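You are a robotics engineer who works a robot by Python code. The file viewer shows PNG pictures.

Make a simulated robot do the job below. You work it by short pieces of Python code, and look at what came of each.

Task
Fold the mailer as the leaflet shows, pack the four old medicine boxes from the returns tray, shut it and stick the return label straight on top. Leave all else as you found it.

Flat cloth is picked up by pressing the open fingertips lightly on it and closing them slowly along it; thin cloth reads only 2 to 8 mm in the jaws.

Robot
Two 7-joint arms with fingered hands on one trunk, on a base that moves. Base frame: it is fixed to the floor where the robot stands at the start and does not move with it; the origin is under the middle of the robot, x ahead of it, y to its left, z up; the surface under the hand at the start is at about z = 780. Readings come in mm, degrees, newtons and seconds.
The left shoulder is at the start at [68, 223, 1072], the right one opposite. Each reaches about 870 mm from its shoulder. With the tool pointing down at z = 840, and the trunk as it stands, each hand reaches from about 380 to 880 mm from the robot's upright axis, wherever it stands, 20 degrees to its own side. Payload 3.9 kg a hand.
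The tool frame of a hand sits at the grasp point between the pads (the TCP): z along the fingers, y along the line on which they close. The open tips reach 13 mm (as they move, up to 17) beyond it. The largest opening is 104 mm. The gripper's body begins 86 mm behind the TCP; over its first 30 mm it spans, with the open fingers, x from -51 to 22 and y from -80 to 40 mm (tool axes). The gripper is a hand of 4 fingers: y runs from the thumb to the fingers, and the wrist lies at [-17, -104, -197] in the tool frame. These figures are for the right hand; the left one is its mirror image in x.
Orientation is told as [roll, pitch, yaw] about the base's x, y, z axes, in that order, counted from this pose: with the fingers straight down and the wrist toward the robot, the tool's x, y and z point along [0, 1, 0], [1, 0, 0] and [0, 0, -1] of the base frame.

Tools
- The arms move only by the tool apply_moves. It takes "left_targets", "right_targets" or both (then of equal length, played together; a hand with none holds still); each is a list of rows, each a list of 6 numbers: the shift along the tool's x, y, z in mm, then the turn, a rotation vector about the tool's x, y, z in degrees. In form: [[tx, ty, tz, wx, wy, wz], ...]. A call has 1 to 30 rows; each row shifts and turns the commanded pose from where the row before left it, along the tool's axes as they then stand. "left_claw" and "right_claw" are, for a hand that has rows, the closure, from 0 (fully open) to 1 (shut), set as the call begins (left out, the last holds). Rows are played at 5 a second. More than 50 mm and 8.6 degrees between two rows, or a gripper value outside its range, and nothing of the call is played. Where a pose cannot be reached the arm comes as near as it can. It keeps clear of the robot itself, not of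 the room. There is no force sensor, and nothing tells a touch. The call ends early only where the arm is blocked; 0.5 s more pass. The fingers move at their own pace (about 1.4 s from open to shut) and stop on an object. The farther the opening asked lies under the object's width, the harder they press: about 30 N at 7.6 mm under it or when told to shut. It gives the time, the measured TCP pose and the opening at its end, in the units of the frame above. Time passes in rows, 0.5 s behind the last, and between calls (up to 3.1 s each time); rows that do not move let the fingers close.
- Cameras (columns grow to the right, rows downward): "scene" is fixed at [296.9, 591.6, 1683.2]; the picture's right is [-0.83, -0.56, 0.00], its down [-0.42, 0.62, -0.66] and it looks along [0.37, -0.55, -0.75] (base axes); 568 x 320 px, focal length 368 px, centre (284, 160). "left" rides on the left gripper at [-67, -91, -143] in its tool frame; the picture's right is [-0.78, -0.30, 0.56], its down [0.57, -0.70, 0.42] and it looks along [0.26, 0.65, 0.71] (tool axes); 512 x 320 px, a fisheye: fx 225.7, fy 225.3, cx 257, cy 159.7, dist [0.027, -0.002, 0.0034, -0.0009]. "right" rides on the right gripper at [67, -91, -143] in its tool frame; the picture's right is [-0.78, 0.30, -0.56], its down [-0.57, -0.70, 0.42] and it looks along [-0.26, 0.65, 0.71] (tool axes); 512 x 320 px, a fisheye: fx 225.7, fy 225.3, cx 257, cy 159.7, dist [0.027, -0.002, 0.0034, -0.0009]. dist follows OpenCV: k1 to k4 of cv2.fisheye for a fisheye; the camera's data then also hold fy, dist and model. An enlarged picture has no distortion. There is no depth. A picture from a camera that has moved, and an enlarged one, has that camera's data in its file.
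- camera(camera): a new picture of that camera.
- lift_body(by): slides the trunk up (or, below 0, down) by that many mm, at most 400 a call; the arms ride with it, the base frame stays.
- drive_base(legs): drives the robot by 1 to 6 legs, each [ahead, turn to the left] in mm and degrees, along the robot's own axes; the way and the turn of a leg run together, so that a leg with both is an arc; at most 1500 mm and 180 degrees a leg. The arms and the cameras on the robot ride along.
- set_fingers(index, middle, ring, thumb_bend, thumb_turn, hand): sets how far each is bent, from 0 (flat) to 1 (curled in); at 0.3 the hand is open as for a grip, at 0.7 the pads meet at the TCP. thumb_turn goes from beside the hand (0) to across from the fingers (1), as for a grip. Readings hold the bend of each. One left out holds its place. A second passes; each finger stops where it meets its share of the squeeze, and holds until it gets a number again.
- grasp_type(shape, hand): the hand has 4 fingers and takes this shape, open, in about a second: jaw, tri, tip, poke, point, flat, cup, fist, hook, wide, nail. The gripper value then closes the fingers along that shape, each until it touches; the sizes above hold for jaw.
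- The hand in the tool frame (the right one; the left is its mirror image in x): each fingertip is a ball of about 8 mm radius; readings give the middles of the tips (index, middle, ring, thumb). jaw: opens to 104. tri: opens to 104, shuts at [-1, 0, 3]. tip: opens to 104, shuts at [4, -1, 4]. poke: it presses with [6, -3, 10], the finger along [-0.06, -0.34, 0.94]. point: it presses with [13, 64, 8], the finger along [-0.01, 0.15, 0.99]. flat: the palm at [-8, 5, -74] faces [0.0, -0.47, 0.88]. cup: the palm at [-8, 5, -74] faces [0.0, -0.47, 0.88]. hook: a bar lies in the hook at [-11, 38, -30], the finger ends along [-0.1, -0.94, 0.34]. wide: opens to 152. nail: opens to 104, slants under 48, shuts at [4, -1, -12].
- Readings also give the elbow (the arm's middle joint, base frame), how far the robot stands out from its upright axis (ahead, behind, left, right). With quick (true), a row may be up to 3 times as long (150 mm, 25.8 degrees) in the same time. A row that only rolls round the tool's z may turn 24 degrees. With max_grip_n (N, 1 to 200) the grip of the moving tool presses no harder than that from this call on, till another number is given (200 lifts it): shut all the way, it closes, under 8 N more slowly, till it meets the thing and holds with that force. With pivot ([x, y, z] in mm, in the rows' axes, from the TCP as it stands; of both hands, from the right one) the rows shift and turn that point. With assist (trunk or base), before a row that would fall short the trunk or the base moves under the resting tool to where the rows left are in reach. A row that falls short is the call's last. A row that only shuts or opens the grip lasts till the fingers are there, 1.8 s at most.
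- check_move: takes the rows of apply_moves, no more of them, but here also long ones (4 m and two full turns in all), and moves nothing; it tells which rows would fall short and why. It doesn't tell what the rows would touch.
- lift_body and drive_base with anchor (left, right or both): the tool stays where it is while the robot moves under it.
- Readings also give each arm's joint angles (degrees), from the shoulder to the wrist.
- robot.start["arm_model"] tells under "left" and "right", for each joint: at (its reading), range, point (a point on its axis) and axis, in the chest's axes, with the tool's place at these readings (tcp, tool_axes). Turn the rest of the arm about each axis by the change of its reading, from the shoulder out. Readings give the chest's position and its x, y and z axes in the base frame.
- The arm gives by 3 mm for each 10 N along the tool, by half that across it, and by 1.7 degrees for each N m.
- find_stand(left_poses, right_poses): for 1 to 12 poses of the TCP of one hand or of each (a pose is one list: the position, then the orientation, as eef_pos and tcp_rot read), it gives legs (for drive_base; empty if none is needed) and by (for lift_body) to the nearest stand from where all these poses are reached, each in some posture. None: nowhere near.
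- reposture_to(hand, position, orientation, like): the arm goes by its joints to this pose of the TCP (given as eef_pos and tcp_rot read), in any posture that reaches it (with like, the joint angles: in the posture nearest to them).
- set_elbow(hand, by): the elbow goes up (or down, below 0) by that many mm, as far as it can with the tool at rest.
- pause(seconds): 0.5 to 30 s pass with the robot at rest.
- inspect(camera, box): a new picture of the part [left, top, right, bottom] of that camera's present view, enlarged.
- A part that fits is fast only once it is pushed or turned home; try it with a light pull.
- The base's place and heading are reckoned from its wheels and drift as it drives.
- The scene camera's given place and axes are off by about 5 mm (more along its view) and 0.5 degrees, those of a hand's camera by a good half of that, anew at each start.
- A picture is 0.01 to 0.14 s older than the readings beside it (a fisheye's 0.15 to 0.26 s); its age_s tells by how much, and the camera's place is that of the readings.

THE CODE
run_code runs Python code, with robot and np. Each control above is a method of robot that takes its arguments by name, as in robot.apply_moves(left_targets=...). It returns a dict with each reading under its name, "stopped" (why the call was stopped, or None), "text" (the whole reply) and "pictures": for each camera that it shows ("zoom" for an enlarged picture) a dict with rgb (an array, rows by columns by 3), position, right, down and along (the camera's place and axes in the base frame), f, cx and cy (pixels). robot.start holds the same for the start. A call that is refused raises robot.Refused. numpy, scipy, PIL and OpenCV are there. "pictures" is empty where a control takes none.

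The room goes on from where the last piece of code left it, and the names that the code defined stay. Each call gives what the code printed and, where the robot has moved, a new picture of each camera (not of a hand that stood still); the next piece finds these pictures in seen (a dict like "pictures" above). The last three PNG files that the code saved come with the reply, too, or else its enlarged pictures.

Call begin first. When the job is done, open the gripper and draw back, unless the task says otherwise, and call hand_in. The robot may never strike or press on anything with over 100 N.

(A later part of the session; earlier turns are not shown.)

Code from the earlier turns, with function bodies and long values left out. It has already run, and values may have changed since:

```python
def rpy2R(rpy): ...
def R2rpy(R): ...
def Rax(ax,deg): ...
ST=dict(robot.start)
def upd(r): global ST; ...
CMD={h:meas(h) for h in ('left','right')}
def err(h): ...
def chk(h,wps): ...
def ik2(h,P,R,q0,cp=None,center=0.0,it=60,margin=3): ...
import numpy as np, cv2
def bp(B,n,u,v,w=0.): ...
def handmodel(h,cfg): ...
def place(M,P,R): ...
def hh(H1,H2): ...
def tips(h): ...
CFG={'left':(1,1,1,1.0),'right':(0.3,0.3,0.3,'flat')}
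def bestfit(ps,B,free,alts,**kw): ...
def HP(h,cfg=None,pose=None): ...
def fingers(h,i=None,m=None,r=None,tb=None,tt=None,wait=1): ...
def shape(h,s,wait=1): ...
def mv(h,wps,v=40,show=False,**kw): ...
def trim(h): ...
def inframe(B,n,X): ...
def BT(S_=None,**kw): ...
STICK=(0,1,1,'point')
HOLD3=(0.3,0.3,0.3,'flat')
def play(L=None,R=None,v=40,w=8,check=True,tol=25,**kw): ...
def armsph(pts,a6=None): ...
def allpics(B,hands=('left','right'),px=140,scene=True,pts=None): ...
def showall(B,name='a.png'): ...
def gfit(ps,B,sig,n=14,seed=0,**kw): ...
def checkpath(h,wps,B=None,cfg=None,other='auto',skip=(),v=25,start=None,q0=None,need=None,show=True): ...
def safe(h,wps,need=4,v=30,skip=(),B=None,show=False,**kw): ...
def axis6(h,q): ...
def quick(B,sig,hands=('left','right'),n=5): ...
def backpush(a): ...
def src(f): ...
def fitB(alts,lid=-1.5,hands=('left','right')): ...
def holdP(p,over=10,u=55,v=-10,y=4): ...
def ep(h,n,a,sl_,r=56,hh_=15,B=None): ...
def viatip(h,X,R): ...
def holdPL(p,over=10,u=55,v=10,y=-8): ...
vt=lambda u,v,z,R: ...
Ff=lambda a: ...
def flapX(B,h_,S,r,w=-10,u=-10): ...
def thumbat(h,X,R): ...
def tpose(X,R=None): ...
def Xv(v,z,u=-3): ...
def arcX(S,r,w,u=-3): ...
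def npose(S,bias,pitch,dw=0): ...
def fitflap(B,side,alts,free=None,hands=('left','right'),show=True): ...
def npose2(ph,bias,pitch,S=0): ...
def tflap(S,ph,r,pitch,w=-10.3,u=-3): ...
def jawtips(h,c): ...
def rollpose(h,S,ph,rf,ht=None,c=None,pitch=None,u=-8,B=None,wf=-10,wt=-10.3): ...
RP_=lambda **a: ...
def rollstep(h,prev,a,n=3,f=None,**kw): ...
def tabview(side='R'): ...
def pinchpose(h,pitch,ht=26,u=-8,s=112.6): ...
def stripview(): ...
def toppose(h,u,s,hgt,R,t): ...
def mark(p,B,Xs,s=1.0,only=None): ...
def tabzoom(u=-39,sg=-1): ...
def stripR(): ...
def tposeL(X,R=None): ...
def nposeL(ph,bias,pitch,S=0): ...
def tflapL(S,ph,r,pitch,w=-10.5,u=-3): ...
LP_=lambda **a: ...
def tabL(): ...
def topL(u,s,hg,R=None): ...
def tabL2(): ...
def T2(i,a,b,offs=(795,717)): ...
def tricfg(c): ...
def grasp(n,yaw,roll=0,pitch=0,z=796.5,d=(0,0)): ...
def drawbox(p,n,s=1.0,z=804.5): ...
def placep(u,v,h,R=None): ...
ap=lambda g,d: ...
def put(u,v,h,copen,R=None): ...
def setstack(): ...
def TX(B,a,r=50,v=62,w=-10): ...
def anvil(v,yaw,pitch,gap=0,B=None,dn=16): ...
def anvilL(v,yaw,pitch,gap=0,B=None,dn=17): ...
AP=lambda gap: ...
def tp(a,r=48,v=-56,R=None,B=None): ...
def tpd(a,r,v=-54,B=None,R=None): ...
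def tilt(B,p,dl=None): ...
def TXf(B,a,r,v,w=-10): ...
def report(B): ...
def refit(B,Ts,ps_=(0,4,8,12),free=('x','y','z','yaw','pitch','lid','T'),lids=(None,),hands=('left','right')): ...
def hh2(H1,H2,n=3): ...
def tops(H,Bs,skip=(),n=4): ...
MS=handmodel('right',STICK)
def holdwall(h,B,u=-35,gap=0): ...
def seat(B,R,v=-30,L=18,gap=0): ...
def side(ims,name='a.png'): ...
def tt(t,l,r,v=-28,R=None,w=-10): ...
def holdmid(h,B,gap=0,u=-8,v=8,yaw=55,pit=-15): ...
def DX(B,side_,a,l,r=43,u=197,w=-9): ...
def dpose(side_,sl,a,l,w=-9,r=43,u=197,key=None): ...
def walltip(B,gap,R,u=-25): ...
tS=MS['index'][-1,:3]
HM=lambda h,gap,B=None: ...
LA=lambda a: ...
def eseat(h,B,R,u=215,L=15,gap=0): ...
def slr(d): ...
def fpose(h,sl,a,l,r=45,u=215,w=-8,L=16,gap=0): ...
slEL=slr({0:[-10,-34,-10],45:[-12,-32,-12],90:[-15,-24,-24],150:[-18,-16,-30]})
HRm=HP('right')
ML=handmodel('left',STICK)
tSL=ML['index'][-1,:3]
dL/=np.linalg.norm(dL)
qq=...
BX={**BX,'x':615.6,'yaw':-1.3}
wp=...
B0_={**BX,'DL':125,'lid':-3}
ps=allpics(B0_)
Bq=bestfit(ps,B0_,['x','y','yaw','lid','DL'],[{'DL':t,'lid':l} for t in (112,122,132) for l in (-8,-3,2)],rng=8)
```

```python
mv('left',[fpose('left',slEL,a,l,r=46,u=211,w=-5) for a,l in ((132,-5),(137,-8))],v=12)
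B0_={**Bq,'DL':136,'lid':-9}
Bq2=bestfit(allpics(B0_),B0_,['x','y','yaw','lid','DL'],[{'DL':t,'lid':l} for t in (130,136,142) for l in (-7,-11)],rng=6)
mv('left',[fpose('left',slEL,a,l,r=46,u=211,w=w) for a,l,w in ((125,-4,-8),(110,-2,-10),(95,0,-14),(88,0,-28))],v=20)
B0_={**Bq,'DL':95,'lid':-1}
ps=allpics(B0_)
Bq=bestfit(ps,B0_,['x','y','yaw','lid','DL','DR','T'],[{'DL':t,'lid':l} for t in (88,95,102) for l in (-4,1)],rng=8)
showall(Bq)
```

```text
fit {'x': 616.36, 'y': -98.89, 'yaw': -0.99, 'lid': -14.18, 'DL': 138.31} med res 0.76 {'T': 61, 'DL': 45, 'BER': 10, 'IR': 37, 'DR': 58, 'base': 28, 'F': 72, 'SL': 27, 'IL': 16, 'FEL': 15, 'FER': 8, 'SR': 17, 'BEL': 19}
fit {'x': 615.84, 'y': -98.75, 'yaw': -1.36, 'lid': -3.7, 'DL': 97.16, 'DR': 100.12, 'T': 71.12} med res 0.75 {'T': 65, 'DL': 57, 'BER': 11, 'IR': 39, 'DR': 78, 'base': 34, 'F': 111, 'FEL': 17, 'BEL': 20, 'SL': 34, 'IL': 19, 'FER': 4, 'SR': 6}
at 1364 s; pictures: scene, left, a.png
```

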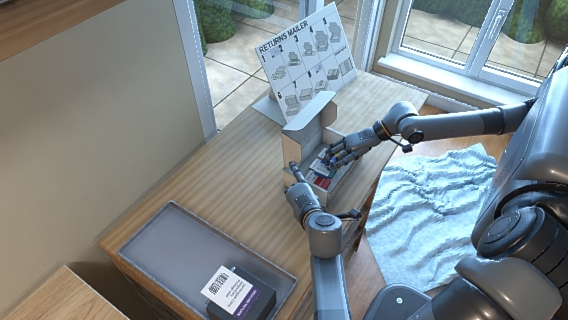

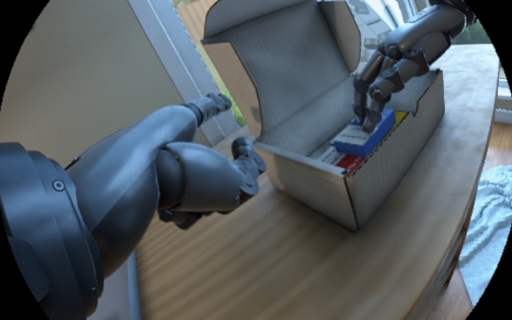

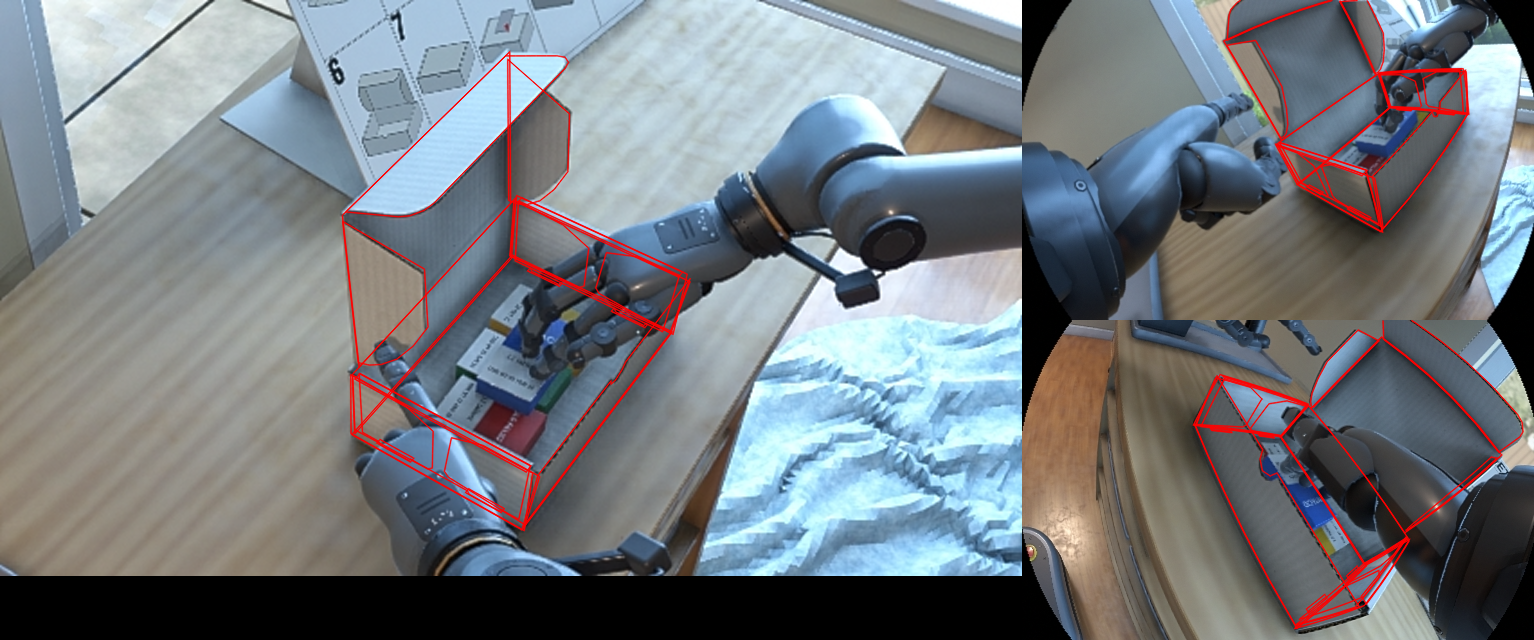

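```python
BX={**Bq,'DR':97,'T':73}; setstack(); print(BX)
MH=handmodel('left',HOLD3)
def lidpose(l,s,v=25,pitch=5,gap=0,B=None,h='left'):
    B=B or BX; sg=1 if h=='right' else -1; R=Rax('z',B['yaw'])@rpy2R([3.5*sg,pitch,0]); M=handmodel(h,HOLD3)
    return bp(BT(B,lid=l),'lid',142.3+s,v,-11-gap)-R@M['middle'][-1,:3],R
qq=np.array(ST['left_joint angles']); HRm=HP('right')
for l,s,pit in ((-4,128,10),(10,125,8),(20,122,5),(35,116,0),(50,110,-5),(66,106,-8),(80,106,-8),(92,106,-8)):
    P,R=lidpose(l,s,pitch=pit); B=BT(lid=l,T=73 if l<55 else 100)
    qq,e,_,mg=ik2('left',P,R,qq,center=0.1,it=80); H=place(MH,P,R); H['arm']=armsph(*axis6('left',qq))
    print(l,P.round(),round(e,1),np.round(qq),'hh %.0f'%hh(H,HRm),tops(H,[B],n=5),'| holder',tops(HRm,[B],skip=('top','stack'),n=1))
```

```text
{'x': 615.84, 'y': -98.75, 'z': 784.1, 'yaw': -1.36, 'F': 85, 'FEL': 90, 'FER': 90, 'B': 88.37, 'lid': -3.7, 'DL': 97.16, 'T': 73, 'DR': 97, 'BEL': 90, 'BER': 90, 'SR': 90, 'RR': 92, 'IR': 88, 'SL': 90, 'RL': 88, 'IL': 92}
-4 [656. -85. 991.] 0.0 [ 71.  26. -72.  95.  48. -82.  83.] hh 146 [(-4.0, ('index', 'lid')), (-3.9, ('index', 'T')), (-0.8, ('ring', 'lid')), (-0.2, ('ring', 'T')), (1.0, ('middle', 'lid'))] | holder [(14.4, ('thumb', 'F'))]
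10 [625. -85. 987.] 0.0 [ 67.  27. -72. 103.  43. -86.  88.] hh 125 [(-1.1, ('index', 'lid')), (-0.6, ('index', 'T')), (1.0, ('middle', 'lid')), (1.2, ('ring', 'lid')), (3.8, ('ring', 'T'))] | holder [(14.4, ('thumb', 'F'))]
20 [604. -84. 978.] 0.0 [ 61.  26. -71. 107.  33. -89.  88.] hh 107 [(0.6, ('index', 'lid')), (1.0, ('middle', 'lid')), (1.4, ('ring', 'lid')), (2.2, ('index', 'T')), (6.8, ('ring', 'T'))] | holder [(14.4, ('thumb', 'F'))]
35 [577. -84. 956.] 0.0 [ 42.  17. -64. 109.  10. -95.  79.] hh 79 [(1.0, ('index', 'lid')), (1.0, ('middle', 'lid')), (1.8, ('ring', 'lid')), (7.5, ('index', 'T')), (12.0, ('ring', 'T'))] | holder [(12.7, ('palm', 'DR'))]
50 [556. -83. 929.] 0.0 [ 18.   3. -57. 106. -19. -89.  61.] hh 52 [(1.0, ('middle', 'lid')), (1.4, ('index', 'lid')), (2.1, ('ring', 'lid')), (14.0, ('index', 'T')), (18.5, ('ring', 'T'))] | holder [(-4.7, ('palm', 'T'))]
66 [541. -83. 900.] 0.0 [  9.   1. -58. 105. -29. -82.  59.] hh 26 [(1.0, ('middle', 'lid')), (2.0, ('index', 'lid')), (2.5, ('ring', 'lid')), (21.4, ('index', 'T')), (25.9, ('ring', 'T'))] | holder [(-13.8, ('palm', 'T'))]
80 [530. -82. 877.] 0.0 [  6.   2. -59. 103. -32. -78.  61.] hh 9 [(1.0, ('middle', 'lid')), (2.5, ('index', 'lid')), (2.8, ('ring', 'lid')), (26.5, ('index', 'T')), (29.6, ('ring', 'T'))] | holder [(-10.6, ('index', 'lid'))]
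92 [526. -82. 855.] 0.0 [  4.   2. -60. 101. -33. -75.  63.] hh -4 [(1.0, ('middle', 'lid')), (2.9, ('index', 'lid')), (3.0, ('ring', 'lid')), (28.1, ('middle', 'top')), (29.3, ('index', 'T'))] | holder [(-9.8, ('index', 'lid'))]
at 1364 s; pictures: none, as the robot has not moved
```

```python
Pc=CMD['left']
safe('left',[(Pc[0]+[-20,35,20],Pc[1]),(Pc[0]+[-20,60,120],rpy2R([-8,-15,-15]))],v=40,need=8)
shape('left','flat'); fingers('left',.3,.3,.3); CFG['left']=HOLD3
W0=lidpose(-4,130,pitch=15,gap=12); Wa=lidpose(-4,200,pitch=15,gap=20); Pc=CMD['left']
wp=[(np.array([Pc[0][0]+30,Pc[0][1]-10,Wa[0][2]]),rpy2R([-5,0,-8])),Wa,W0]
print(np.round(checkpath('left',wp))); print(chk('left',wp)[:200])
```

```text
left path: ik 0.0 margin 5 j2 62 hh 133 | index/DL 38@0 thumb/SL 59@0 thumb/RL 59@0 index/lid 61@0 thumb/FEL 63@0 of 9
left path: ik 1.8 margin 3 j2 82 hh 155 | index/lid 10@16 index/T 10@16 ring/lid 13@16 middle/lid 14@16 ring/T 14@16 of 16
[ 77.  25. -73.  89.  59. -80.  80.]
every row is in reach
left fingertips at the last pose, as now bent (base frame): [[725.0, -99.0, 978.0], [728.0, -76.0, 975.0], [728.0, -52.0, 976.0], [736.0, -125.0, 1028.0]]
at 1371 s; pictures: scene, left
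```

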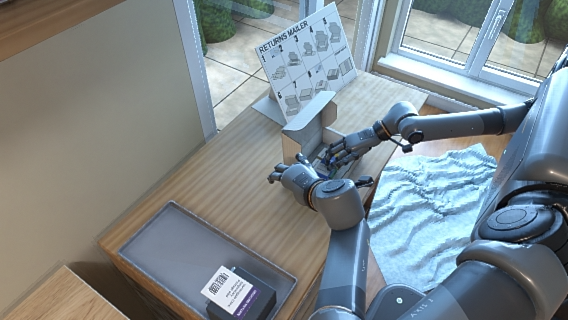

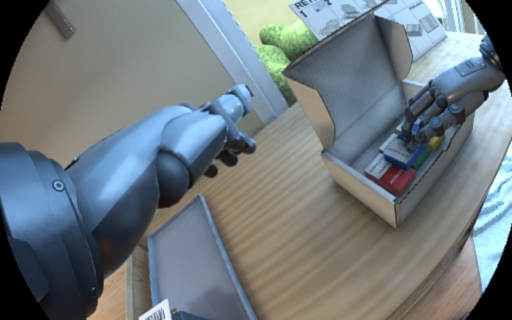

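```python
mv('left',wp[:2],v=40); print(ST['left_joint angles'],err('left'))
mv('left',wp[2:],v=25); trim('left'); print(ST['left_joint angles'],err('left'))
BX=quick(BX,{'x':2,'y':2,'yaw':1,'lid':2,'T':3},n=3); showall(BX); print([inframe(BT(),'lid',t).round(1) for t in tips('left')[:3]])
```

```text
[89.3, 27.9, -76.8, 86.7, 71.8, -77.8, 79.0] (array([ 0.6, -1.9, -3.1]), array([-0.2, -0.3, -0.2]))
[84.0, 27.4, -82.1, 89.7, 65.7, -73.1, 83.6] (array([-0.5,  0.8,  0.5]), array([ 0.2,  0.1, -0.2]))
fit {'x': 615.58, 'y': -98.91, 'yaw': -0.8, 'lid': -4.72, 'T': 73.42} med res 0.51 {'T': 48, 'DL': 53, 'F': 46, 'FEL': 17, 'BEL': 27, 'SL': 9, 'IL': 52, 'base': 42, 'FER': 6, 'BER': 2, 'IR': 45, 'DR': 29, 'SR': 1}
[array([275.9,   2.4, -17.4]), array([273.4,  24.8, -20.9]), array([274.5,  49. , -21.3])]
at 1378 s; pictures: scene, left, a.png
```

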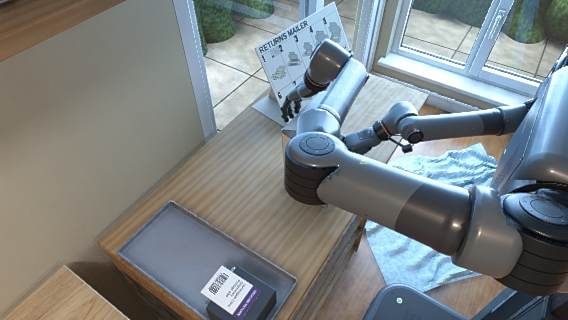

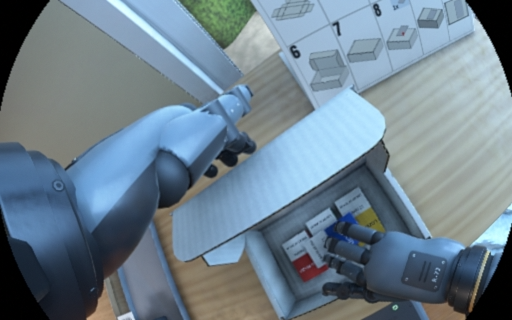

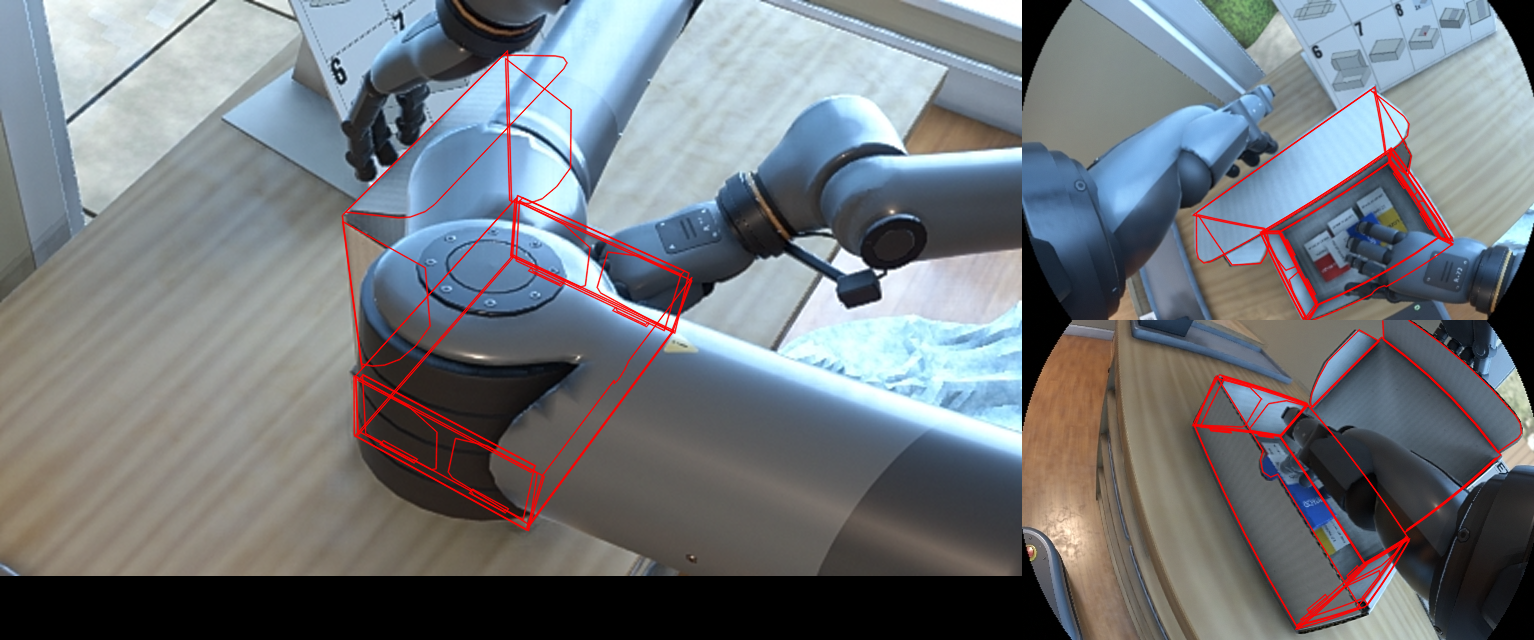

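```python
Pr=CMD['right']
def exitR(): return [(Pr[0]+d,Pr[1]) for d in ([0,0,18],[-15,0,32],[-30,-5,58],[-70,-25,70],[-100,-60,75])]
for l in (20,26,32):
    checkpath('right',exitR(),B=BT(lid=l),other=HP('left',pose=lidpose(l,120,pitch=5)),skip=[(f,o) for f in('index','middle','ring') for o in('top','stack')])
print(chk('right',exitR())[:120])
mv('left',[lidpose(l,s,pitch=p_,gap=-1) for l,s,p_ in ((-4,130,15),(4,128,13),(12,126,11),(20,123,8),(26,121,6))],v=20)
B0_={**BX,'lid':25}
Bq=bestfit(allpics(B0_),B0_,['x','y','yaw','lid','T'],[{'lid':l} for l in (21,25,29)],rng=8); showall(Bq)
print([inframe(BT(Bq),'lid',t).round(1) for t in tips('left')[:3]],err('left'))
```

```text
right path: ik 0.0 margin 7 j2 85 hh 89 | index/F 23@4 middle/F 26@4 palm/DR 28@0 ring/F 31@6 thumb/F 31@0 of 7
right path: ik 0.0 margin 7 j2 85 hh 77 | palm/T 19@3 palm/DR 20@0 ring/T 20@3 index/F 23@4 middle/F 26@4 of 7
right path: ik 0.0 margin 7 j2 85 hh 64 | palm/T 1@3 ring/T 3@3 middle/T 9@3 palm/DR 10@0 index/F 23@4 of 7
every row is in reach
right fingertips at the last pose, as now bent (base frame): [[488.0, -145.0, 890.0], [505.0, -161
fit {'x': 614.0, 'y': -101.0, 'yaw': -0.85, 'lid': 25.18, 'T': 66.88} med res 0.42 {'F': 56, 'T': 49, 'FEL': 29, 'BEL': 19, 'SL': 11, 'IL': 41, 'base': 27, 'IR': 16, 'DL': 35, 'FER': 2, 'SR': 10}
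[array([264.5,   8. ,  -8. ]), array([262.8,  30.6,  -7.4]), array([263.2,  55.1,  -7.3])] (array([-1.7,  3.2, -2.4]), array([ 0.5, -0.1,  0.3]))
at 1379 s; pictures: scene, left, a.png
```

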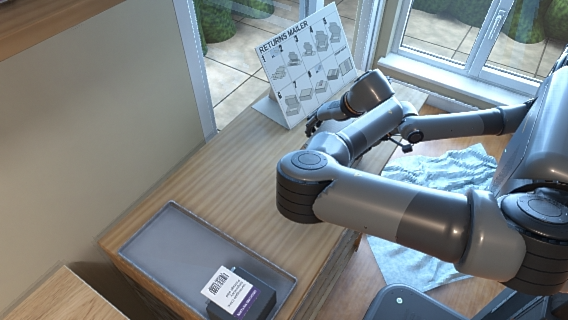

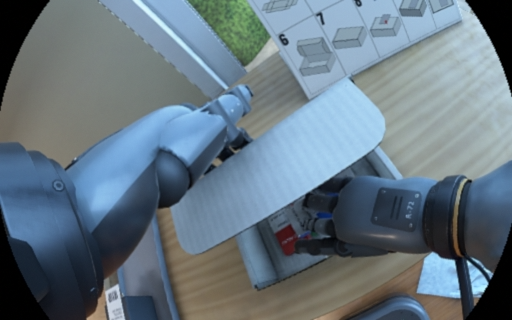

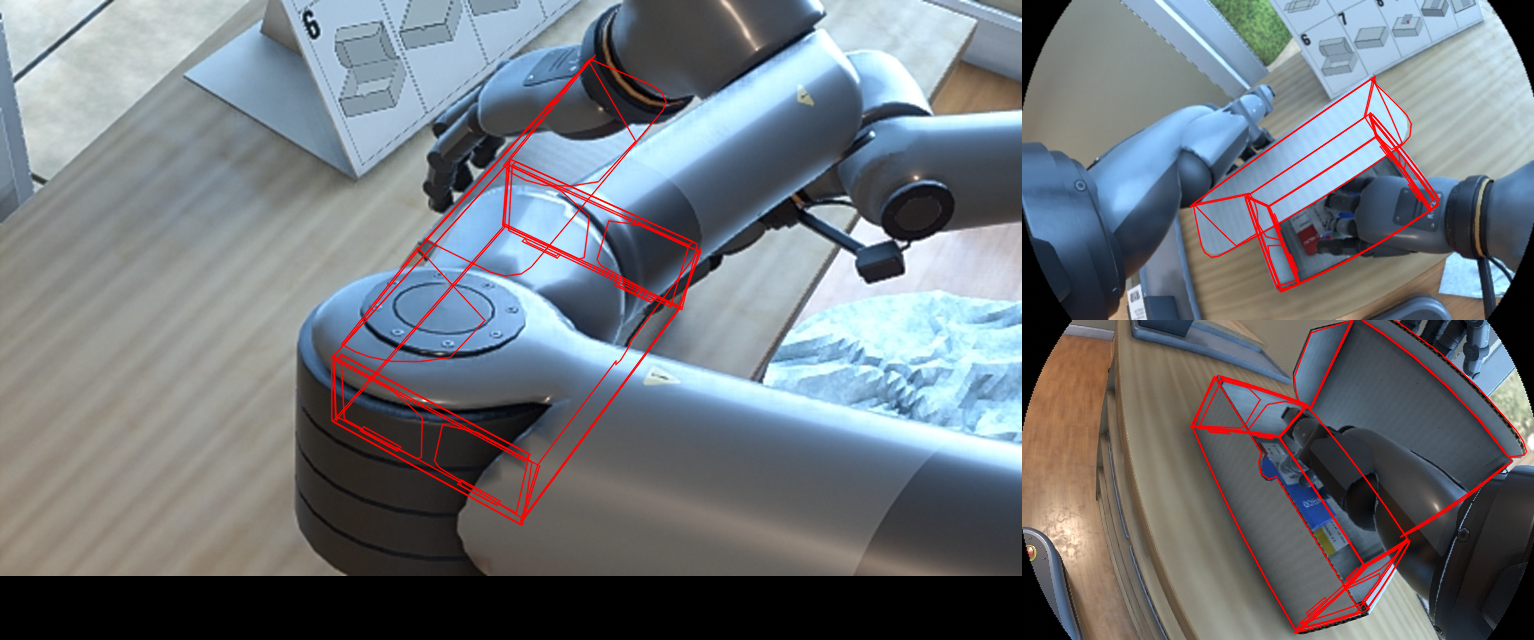

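```python
BX={**Bq,'T':72}; setstack()
tH=handmodel('right',HOLD3)['middle'][-1,:3]; X0=Pr[0]+Pr[1]@tH
def via(d,rpy): R=rpy2R(rpy); return X0+d-R@tH,R
print(R2rpy(Pr[1]))
wp=[(Pr[0]+[0,0,18],Pr[1]),(Pr[0]+[-15,0,34],Pr[1]),via([-32,-8,60],[3.5,-18,43]),via([-75,-45,68],[5,-28,50]),via([-115,-75,68],[8,-32,55])]
print(np.round(checkpath('right',wp,skip=[(f,o) for f in('index','middle','ring') for o in('top','stack')]))); print(chk('right',wp)[:60])
mv('right',wp[:2],v=15); mv('right',wp[2:],v=30); print(ST['right_joint angles'])
shape('right','point'); fingers('right',i=0); CFG['right']=STICK
Bq=quick(BX,{'x':4,'y':2,'yaw':2,'lid':3,'T':3},n=6); showall(Bq)
print([inframe(BT(Bq),'lid',t).round(1) for t in tips('left')[:3]],err('left'))
```

```text
[  3.5 -12.   40.9]
right path: ik 0.0 margin 16 j2 91 hh 79 | palm/DR 21@0 index/F 22@4 middle/F 23@5 ring/F 25@7 palm/T 28@3 of 8
[  3.  91. -65. 117.  26.  34.  23.]
every row is in reach
right fingertips at the last pose, as 
[-30.2, 58.1, -1.6, 119.8, 123.7, -43.0, -79.6]
fit {'x': 623.58, 'y': -97.94, 'yaw': 3.24, 'lid': 21.99, 'T': 90.94} med res 0.56 {'F': 18, 'T': 34, 'FEL': 28, 'BEL': 4, 'IL': 16, 'DL': 16, 'base': 15, 'FER': 7, 'IR': 24, 'DR': 15, 'SR': 1}
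[array([267.6,   1.8,   5.4]), array([264.3,  25.5,   4.7]), array([266.2,  49.2,   1.9])] (array([ 0.9,  2.6, -1.5]), array([0.4, 0.3, 0.4]))
at 1388 s; pictures: scene, right, a.png
```

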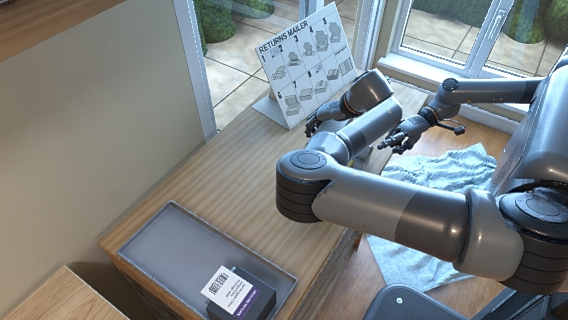

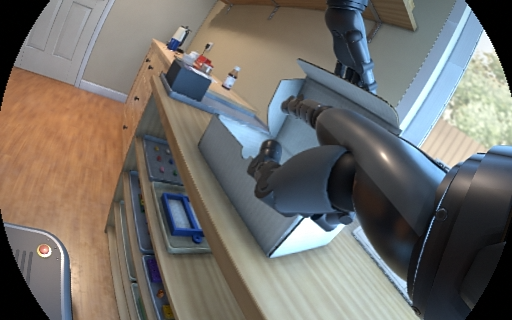

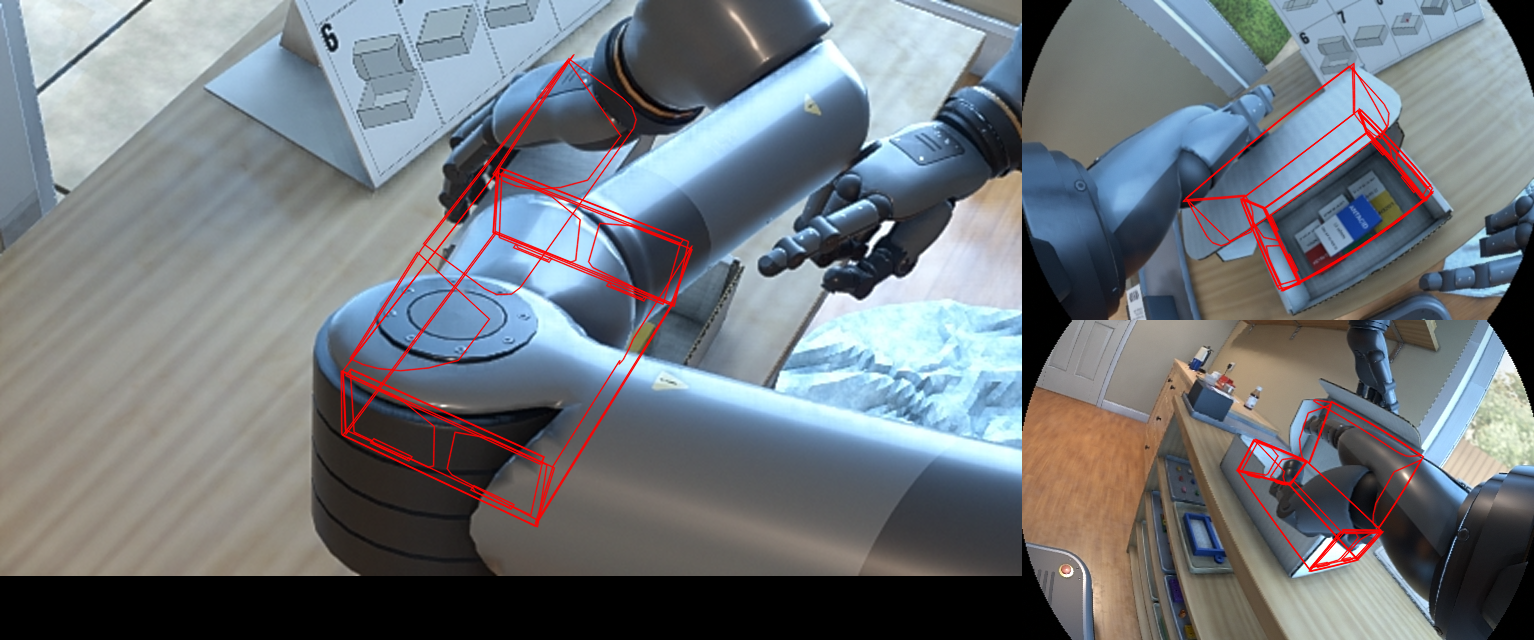

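```python
B0_={**BX,'x':582,'lid':11}
ps=allpics(B0_)
Bq=bestfit(ps,B0_,['x','y','yaw','lid','T'],[{'x':x,'lid':25-(614-x)/2.1,'yaw':y} for x in (574,582,590) for y in (-3,1)],rng=8)
Bq=gfit(ps,Bq,{'x':3,'y':3,'yaw':2,'lid':2,'T':3},n=5); showall(Bq)
print([inframe(BT(Bq),'lid',t).round(1) for t in tips('left')[:3]])
```

```text
fit {'x': 585.57, 'y': -99.57, 'yaw': 3.59, 'lid': 12.67, 'T': 69.92} med res 0.74 {'SR': 8, 'F': 70, 'T': 65, 'FEL': 33, 'BEL': 12, 'SL': 9, 'IL': 31, 'DL': 58, 'base': 20, 'FER': 8, 'IR': 46, 'DR': 32}
fit {'x': 586.83, 'y': -99.43, 'yaw': 3.19, 'lid': 14.75, 'T': 70.09} med res 0.69 {'SR': 8, 'F': 73, 'T': 49, 'FEL': 35, 'BEL': 10, 'SL': 9, 'IL': 33, 'DL': 57, 'base': 24, 'FER': 8, 'IR': 40, 'DR': 25}
[array([257.4,   1.3, -14.7]), array([254.3,  25. , -15.7]), array([256.5,  48.7, -18.2])]
at 1388 s; pictures: a.png
```

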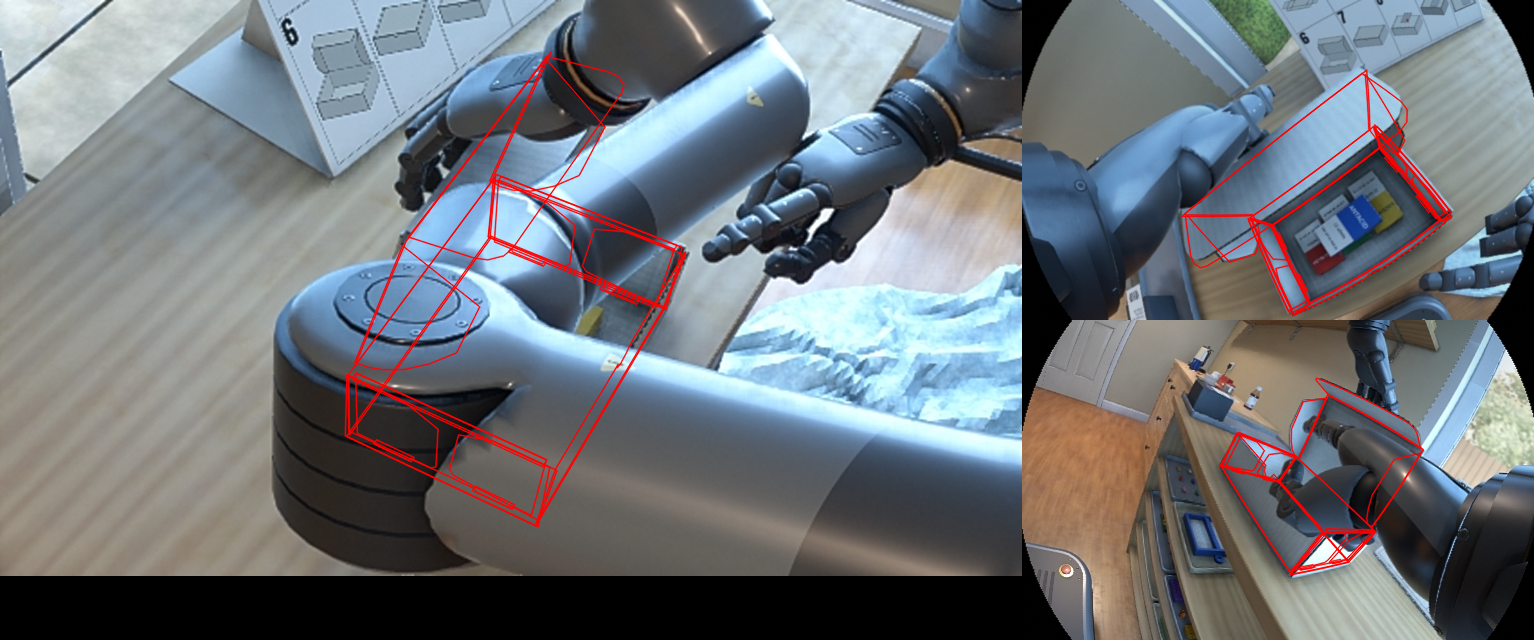

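```python
BX={**Bq,'x':586,'lid':13,'T':72}; setstack()
RS=rpy2R([8,-14,48])
def stop(B,gap=0,v=20,h_=20,R=None):
    R=RS if R is None else R; return bp(BT(B),'F',-74.3-h_,v,-10-gap)-R@tS,R
BP={**BX,'x':606}
qq=np.array(ST['right_joint angles'])
for B,l,s,pit in ((BX,13,116,8),(BP,35,110,0),(BP,52,106,-5)):
    P,R=stop(B); Bl=BT(B,lid=l); qq,e,_,mg=ik2('right',P,R,qq,center=0.1,it=80); H=place(MS,P,R); H['arm']=armsph(*axis6('right',qq))
    print(P.round(),(P+R@tS).round(),round(e,1),np.round(qq),'hh %.0f'%hh(H,HP('left',pose=lidpose(l,s,pitch=pit,B=B))),tops(H,[Bl]))
wp=[(stop(BX,gap=40)[0]+[0,0,35],RS),stop(BX,gap=10)]
print(np.round(checkpath('right',wp))); print(chk('right',wp)[:160])
```

```text
[ 453. -157.  752.] [500. -84. 800.] 0.0 [ -3.  68. -54. 118.  49.  -8.  -4.] hh 200 [(-4.5, ('middle', 'table')), (-3.5, ('ring', 'table')), (-0.0, ('index', 'F')), (2.0, ('thumb', 'table'))]
[ 473. -157.  752.] [520. -84. 800.] 0.0 [  4.  69. -61. 115.  43.  -5.   5.] hh 160 [(-8.1, ('thumb', 'table')), (-4.5, ('middle', 'table')), (-3.5, ('ring', 'table')), (0.0, ('index', 'F'))]
[ 473. -157.  752.] [520. -84. 800.] 0.0 [  5.  70. -63. 114.  37.  -3.  12.] hh 128 [(-8.1, ('thumb', 'table')), (-4.5, ('middle', 'table')), (-3.5, ('ring', 'table')), (0.0, ('index', 'F'))]
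right path: ik 0.0 margin 15 j2 58 hh 173 | middle/table -5@5 ring/table -4@5 thumb/table 10@5 index/F 10@5 index/table 12@5 of 5
[-17.  58. -35. 120.  64. -21. -28.]
every row is in reach
right fingertips at the last pose, as now bent (base frame): [[489.0, -83.0, 800.0], [442.0, -184.0, 802.0], [455.0, -200.0, 803.0], [446.
at 1388 s; pictures: scene
```

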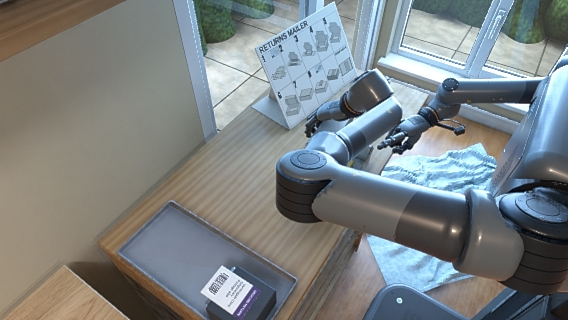

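```python
for rpy in ([8,2,48],[12,6,52],[15,10,55]):
  RS=rpy2R(rpy); qq=np.array(ST['right_joint angles']); print(rpy)
  for B,l,s,pit in ((BX,13,116,8),(BP,35,110,0),(BP,52,106,-5)):
    P,R=stop(B,h_=25); Bl=BT(B,lid=l); qq,e,_,mg=ik2('right',P,R,qq,center=0.1,it=80); H=place(MS,P,R); H['arm']=armsph(*axis6('right',qq))
    print('  ',P.round(),(P+R@tS).round(),round(e,1),np.round(qq),'hh %.0f'%hh(H,HP('left',pose=lidpose(l,s,pitch=pit,B=B))),tops(H,[Bl]))
```

```text
[8, 2, 48]
   [ 445. -164.  783.] [500. -84. 805.] 0.0 [  1.  71. -51. 127.  43. -31.  10.] hh 155 [(-0.0, ('index', 'F')), (2.4, ('ring', 'F')), (5.6, ('palm', 'F')), (16.3, ('middle', 'F'))]
   [ 465. -164.  783.] [520. -84. 805.] 0.0 [  6.  71. -54. 124.  46. -31.  10.] hh 102 [(-0.0, ('index', 'F')), (2.4, ('ring', 'F')), (5.6, ('palm', 'F')), (13.7, ('index', 'stack'))]
   [ 465. -164.  783.] [520. -84. 805.] 0.0 [  7.  71. -55. 124.  46. -31.  10.] hh 68 [(-0.0, ('index', 'F')), (2.4, ('ring', 'F')), (5.6, ('palm', 'F')), (13.7, ('index', 'stack'))]
[12, 6, 52]
   [ 449. -168.  788.] [500. -84. 805.] 0.0 [  6.  71. -50. 126.  59. -38.   0.] hh 138 [(-7.0, ('ring', 'F')), (-0.5, ('index', 'F')), (-0.5, ('palm', 'F')), (7.7, ('middle', 'F'))]
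   [ 469. -168.  788.] [520. -84. 805.] 0.0 [  9.  69. -50. 123.  62. -40.  -2.] hh 80 [(-7.0, ('ring', 'F')), (-0.5, ('index', 'F')), (-0.5, ('palm', 'F')), (7.7, ('middle', 'F'))]
   [ 469. -168.  788.] [520. -84. 805.] 0.0 [  9.  69. -50. 123.  62. -40.  -2.] hh 39 [(-7.0, ('ring', 'F')), (-0.5, ('index', 'F')), (-0.5, ('palm', 'F')), (7.7, ('middle', 'F'))]
[15, 10, 55]
   [ 452. -171.  795.] [500. -84. 805.] 0.0 [ 10.  69. -49. 124.  67. -46.  -4.] hh 119 [(-10.6, ('ring', 'F')), (-2.4, ('index', 'F')), (1.0, ('middle', 'F')), (1.1, ('palm', 'F'))]
   [ 472. -171.  795.] [520. -84. 805.] 0.0 [ 12.  67. -48. 120.  69. -48.  -6.] hh 57 [(-10.6, ('ring', 'F')), (-2.4, ('index', 'F')), (1.0, ('middle', 'F')), (1.1, ('palm', 'F'))]
   [ 472. -171.  795.] [520. -84. 805.] 0.0 [ 12.  67. -48. 120.  69. -48.  -6.] hh 23 [(-10.6, ('ring', 'F')), (-2.4, ('index', 'F')), (1.0, ('middle', 'F')), (1.1, ('palm', 'F'))]
at 1388 s; pictures: none, as the robot has not moved
```

```python
for rpy in ([5,-3,28],[10,-5,30],[0,-3,36]):
  RS=rpy2R(rpy); qq=np.array(ST['right_joint angles']); print(rpy)
  for B,l,s,pit in ((BX,13,116,8),(BP,35,110,0),(BP,52,106,-5)):
    P,R=stop(B,h_=26); Bl=BT(B,lid=l); qq,e,_,mg=ik2('right',P,R,qq,center=0.1,it=80); H=place(MS,P,R); H['arm']=armsph(*axis6('right',qq))
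    print('  ',P.round(),(P+R@tS).round(),round(e,1),np.round(qq),'hh %.0f'%hh(H,HP('left',pose=lidpose(l,s,pitch=pit,B=B))),tops(H,[Bl]))
RS=rpy2R([6,-4,32])
wp=[(stop(BX,gap=30,h_=26)[0]+[0,0,35],RS),stop(BX,gap=10,h_=26)]
print(np.round(checkpath('right',wp))); print(chk('right',wp)[:160])
```

```text
[5, -3, 28]
   [ 424. -141.  776.] [499. -84. 806.] 17.8 [  77.   63. -130.  130.  161.   44.  -62.] hh 120 [(0.0, ('index', 'F')), (17.2, ('middle', 'table')), (18.4, ('index', 'table')), (18.6, ('index', 'base'))]
   [ 444. -141.  776.] [519. -84. 806.] 18.2 [  82.   58. -133.  128.  161.   44.  -56.] hh 54 [(0.0, ('index', 'F')), (14.0, ('index', 'stack')), (15.5, ('middle', 'table')), (17.3, ('thumb', 'table'))]
   [ 444. -141.  776.] [519. -84. 806.] 18.2 [  82.   58. -133.  128.  161.   44.  -56.] hh 14 [(0.0, ('index', 'F')), (14.0, ('index', 'stack')), (15.5, ('middle', 'table')), (17.3, ('thumb', 'table'))]
[10, -5, 30]
   [ 426. -141.  772.] [499. -84. 806.] 0.0 [-20.  58. -43. 125.  10. -27.  34.] hh 196 [(0.0, ('index', 'F')), (11.6, ('ring', 'table')), (12.0, ('middle', 'table')), (18.4, ('index', 'table'))]
   [ 446. -141.  772.] [519. -84. 806.] 0.0 [ -9.  64. -52. 122.   3. -24.  49.] hh 136 [(0.0, ('index', 'F')), (10.7, ('middle', 'table')), (11.6, ('ring', 'table')), (14.0, ('index', 'stack'))]
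   [ 446. -141.  772.] [519. -84. 806.] 0.0 [ -7.  65. -54. 122.   1. -23.  53.] hh 91 [(0.0, ('index', 'F')), (10.7, ('middle', 'table')), (11.6, ('ring', 'table')), (14.0, ('index', 'stack'))]
[0, -3, 36]
   [ 434. -153.  777.] [499. -84. 806.] 0.0 [-17.  59. -45. 127.   4. -33.  31.] hh 183 [(0.0, ('index', 'F')), (18.0, ('middle', 'table')), (18.4, ('index', 'table')), (18.6, ('index', 'base'))]
   [ 454. -153.  777.] [519. -84. 806.] 0.0 [ -5.  66. -55. 124.  -0. -31.  45.] hh 117 [(0.0, ('index', 'F')), (14.0, ('index', 'stack')), (15.7, ('thumb', 'table')), (18.0, ('middle', 'table'))]
   [ 454. -153.  777.] [519. -84. 806.] 0.0 [ -4.  67. -57. 124.  -2. -30.  47.] hh 72 [(0.0, ('index', 'F')), (14.0, ('index', 'stack')), (15.7, ('thumb', 'table')), (18.0, ('middle', 'table'))]
right path: ik 0.0 margin 8 j2 55 hh 166 | index/F 10@6 ring/table 17@6 index/table 18@6 middle/table 18@6 index/base 23@6 of 6
[-25.  53. -38. 128.  11. -32.  23.]
every row is in reach
right fingertips at the last pose, as now bent (base frame): [[489.0, -83.0, 806.0], [417.0, -166.0, 828.0], [425.0, -184.0, 830.0], [433.
at 1388 s; pictures: scene
```

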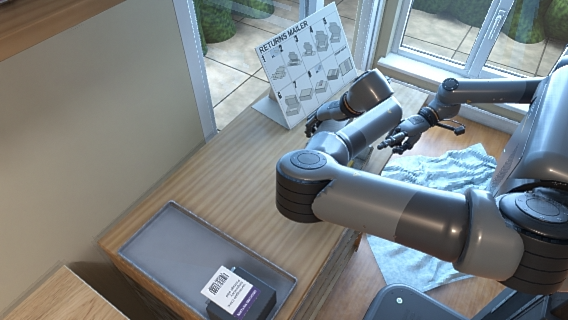

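```python
RS=rpy2R([8,-5,36])
wp=[(stop(BX,gap=30,h_=26)[0]+[0,0,35],RS),stop(BX,gap=10,h_=26)]
safe('right',wp,v=30); trim('right'); print(ST['right_joint angles'])
BX=quick(BX,{'x':2,'y':2,'yaw':1,'lid':2,'T':3},n=3); setstack()
print(inframe(BT(),'F',tips('right')[0]),[inframe(BT(),'lid',t).round(1) for t in tips('left')[:3]])
showall(BX)
```

```text
right path: ik 0.0 margin 9 j2 59 hh 164 | index/F 10@9 ring/table 13@9 middle/table 14@9 index/table 18@9 index/base 23@9 of 9
[-28.4, 45.1, -28.9, 128.2, 29.8, -37.3, -0.9]
fit {'x': 587.24, 'y': -100.03, 'yaw': 3.02, 'lid': 14.61, 'T': 61.05} med res 0.61 {'SR': 6, 'F': 55, 'T': 32, 'FEL': 28, 'BEL': 9, 'SL': 7, 'IL': 47, 'DL': 32, 'base': 19, 'FER': 8, 'IR': 44, 'DR': 30}
[-101.7   18.3  -18.4] [array([257. ,   2.3, -12.1]), array([254.6,  25.3, -13.8]), array([256.9,  49. , -16.2])]
at 1391 s; pictures: scene, right, a.png
```

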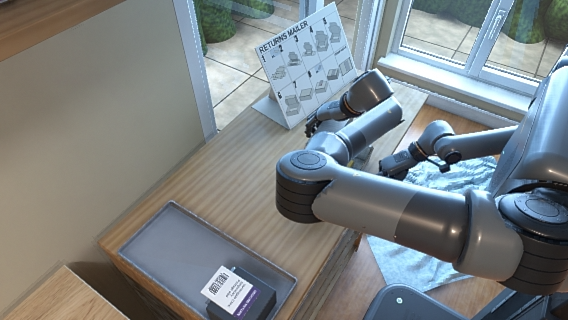

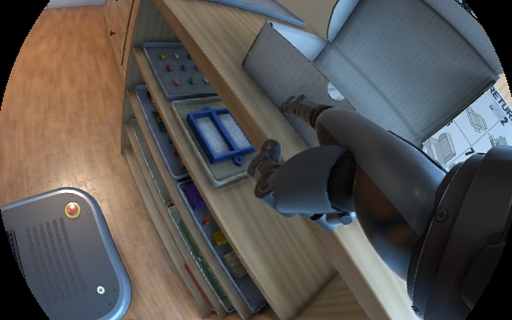

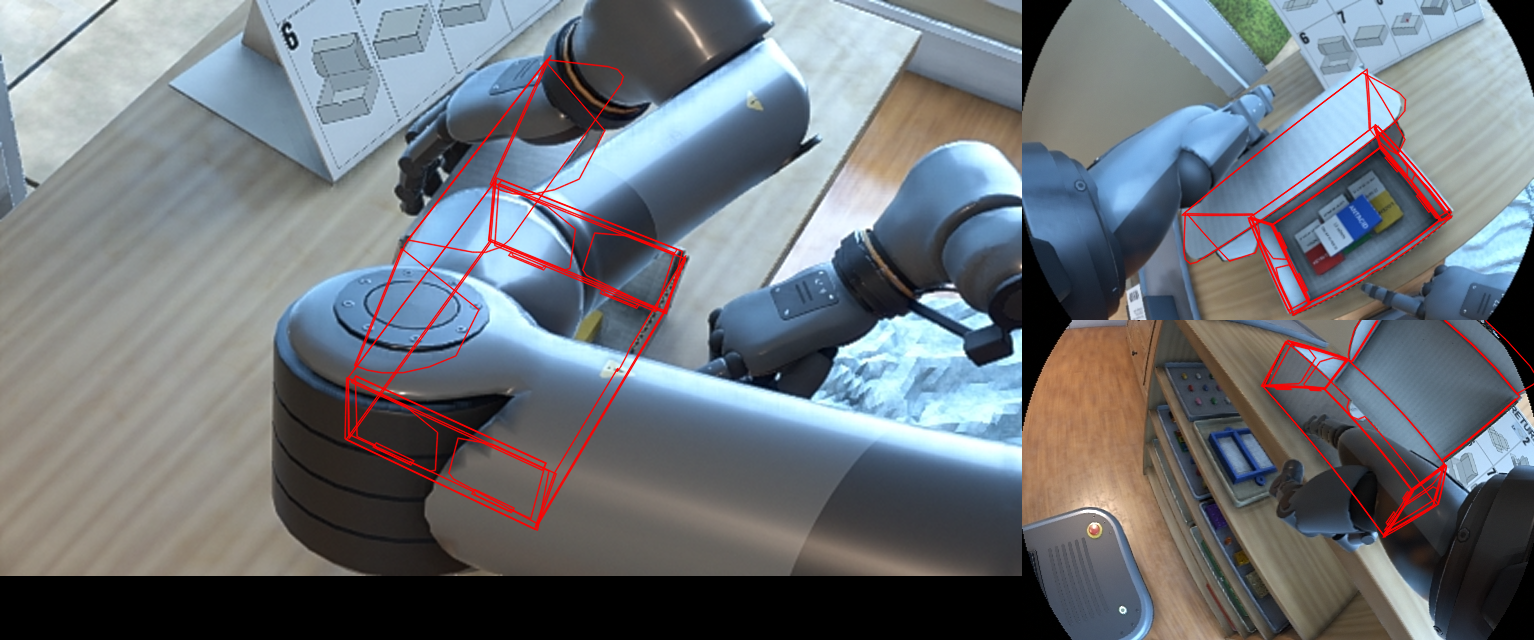

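```python
BX={**BX,'lid':13.5,'T':72}
def mix(A,B,k): return {**A,**{n:A[n]+(B[n]-A[n])*k for n in B}}
ks=np.linspace(0,1,9); BE={'x':630,'y':-100,'yaw':0.5}
WLs=[lidpose(13.5+32*k,113-8*k,v=25,pitch=6-9*k,gap=-3.5,B=mix(BX,BE,k)) for k in ks]
WRs=[stop(mix(BX,BE,k),gap=-1,v=14,h_=26) for k in ks]
print([round(hh(HP('left',pose=a),HP('right',pose=b))) for a,b in zip(WLs,WRs)])
play(L=WLs,R=WRs,v=20,show=False)
B0_={**BX,**BE,'lid':45}
ps=allpics(B0_)
Bq=bestfit(ps,B0_,['x','y','yaw','lid','T'],[{'x':x,'lid':l} for x in (622,630) for l in (39,45)],rng=8)
showall(Bq); print(inframe(BT(Bq),'F',tips('right')[0]),[inframe(BT(Bq),'lid',t).round(1) for t in tips('left')[:3]],err('left'),err('right'),ST['left_joint angles'],ST['right_joint angles'])
```

```text
[184, 174, 164, 154, 144, 135, 125, 116, 107]
fit {'x': 621.53, 'y': -100.47, 'yaw': 1.09, 'lid': 42.45, 'T': 82.95} med res 0.34 {'F': 30, 'T': 52, 'FEL': 15, 'IL': 12, 'base': 5, 'FER': 6, 'IR': 13, 'BEL': 2, 'DL': 10}
[-100.4   14.     1.7] [array([242.9,   4.1,  -9.4]), array([240.5,  26.2,  -8.6]), array([243.5,  51.2, -10.7])] (array([ 1.8,  1. , -0.7]), array([ 0.1, -0.1,  0.4])) (array([ 0.6, -1.2,  0.8]), array([-0.1,  0.2,  0.1])) [78.6, 29.3, -96.8, 112.8, 32.2, -79.9, 115.6] [-17.7, 44.8, -29.2, 122.9, 35.4, -40.7, -0.2]
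at 1394 s; pictures: scene, right, left, a.png
```

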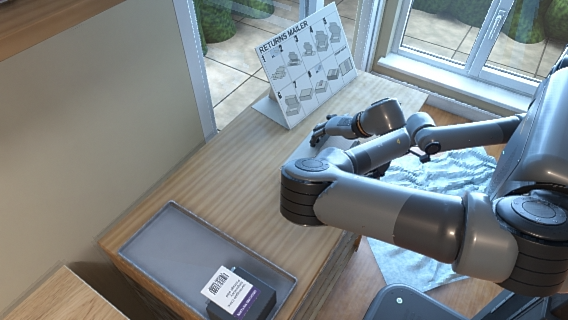

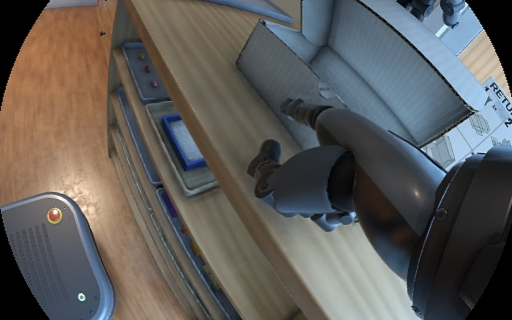

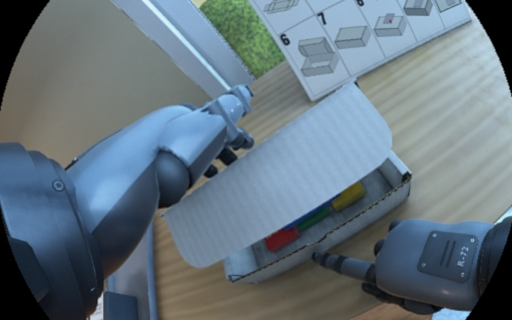

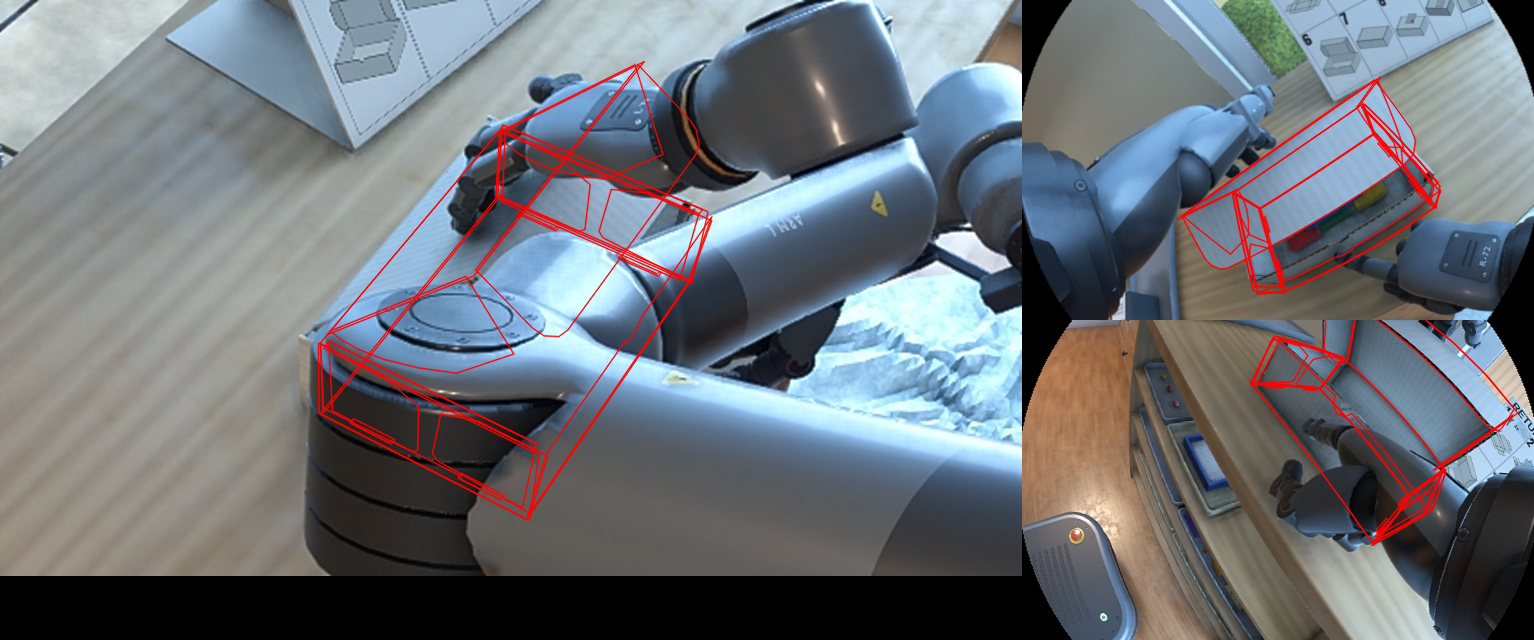

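```python
upd(robot.set_elbow(hand='left',by=-170)); print(ST['left_joint angles'],err('left'))
B0_={**BX,**BE,'lid':47,'x':635}
ps=allpics(B0_)
Bq=bestfit(ps,B0_,['x','y','yaw','lid','T'],[{'x':x,'lid':l,'yaw':y} for x in (632,638) for l in (45,50) for y in (-2,1)],rng=8)
Bq=gfit(ps,Bq,{'x':3,'y':2,'yaw':2,'lid':2,'T':4,'F':3},n=6)
showall(Bq); print(inframe(BT(Bq),'F',tips('right')[0]),[inframe(BT(Bq),'lid',t).round(1) for t in tips('left')[:3]])
```

```text
[41.0, 16.9, -68.3, 106.8, 4.8, -92.4, 82.6] (array([ 1.9,  1.3, -1.1]), array([0.3, 0. , 0. ]))
fit {'x': 638.98, 'y': -101.03, 'yaw': -0.0, 'lid': 49.65, 'T': 60.04} med res 0.53 {'T': 61, 'FER': 5, 'SR': 8, 'IR': 8, 'base': 19, 'F': 63, 'FEL': 18, 'SL': 31, 'IL': 16, 'DL': 33, 'BEL': 2}
fit {'x': 640.57, 'y': -100.78, 'yaw': 0.45, 'lid': 50.38, 'T': 57.7, 'F': 82.41} med res 0.44 {'T': 57, 'IR': 10, 'base': 17, 'F': 73, 'FEL': 17, 'SL': 28, 'IL': 20, 'DL': 36, 'FER': 4, 'SR': 4, 'BEL': 2}
[-106.    14.9  -14.1] [array([255.4,   4. ,  -9.9]), array([252.8,  26.8,  -6.9]), array([254.1,  51.8,  -9.6])]
at 1396 s; pictures: scene, right, a.png
```

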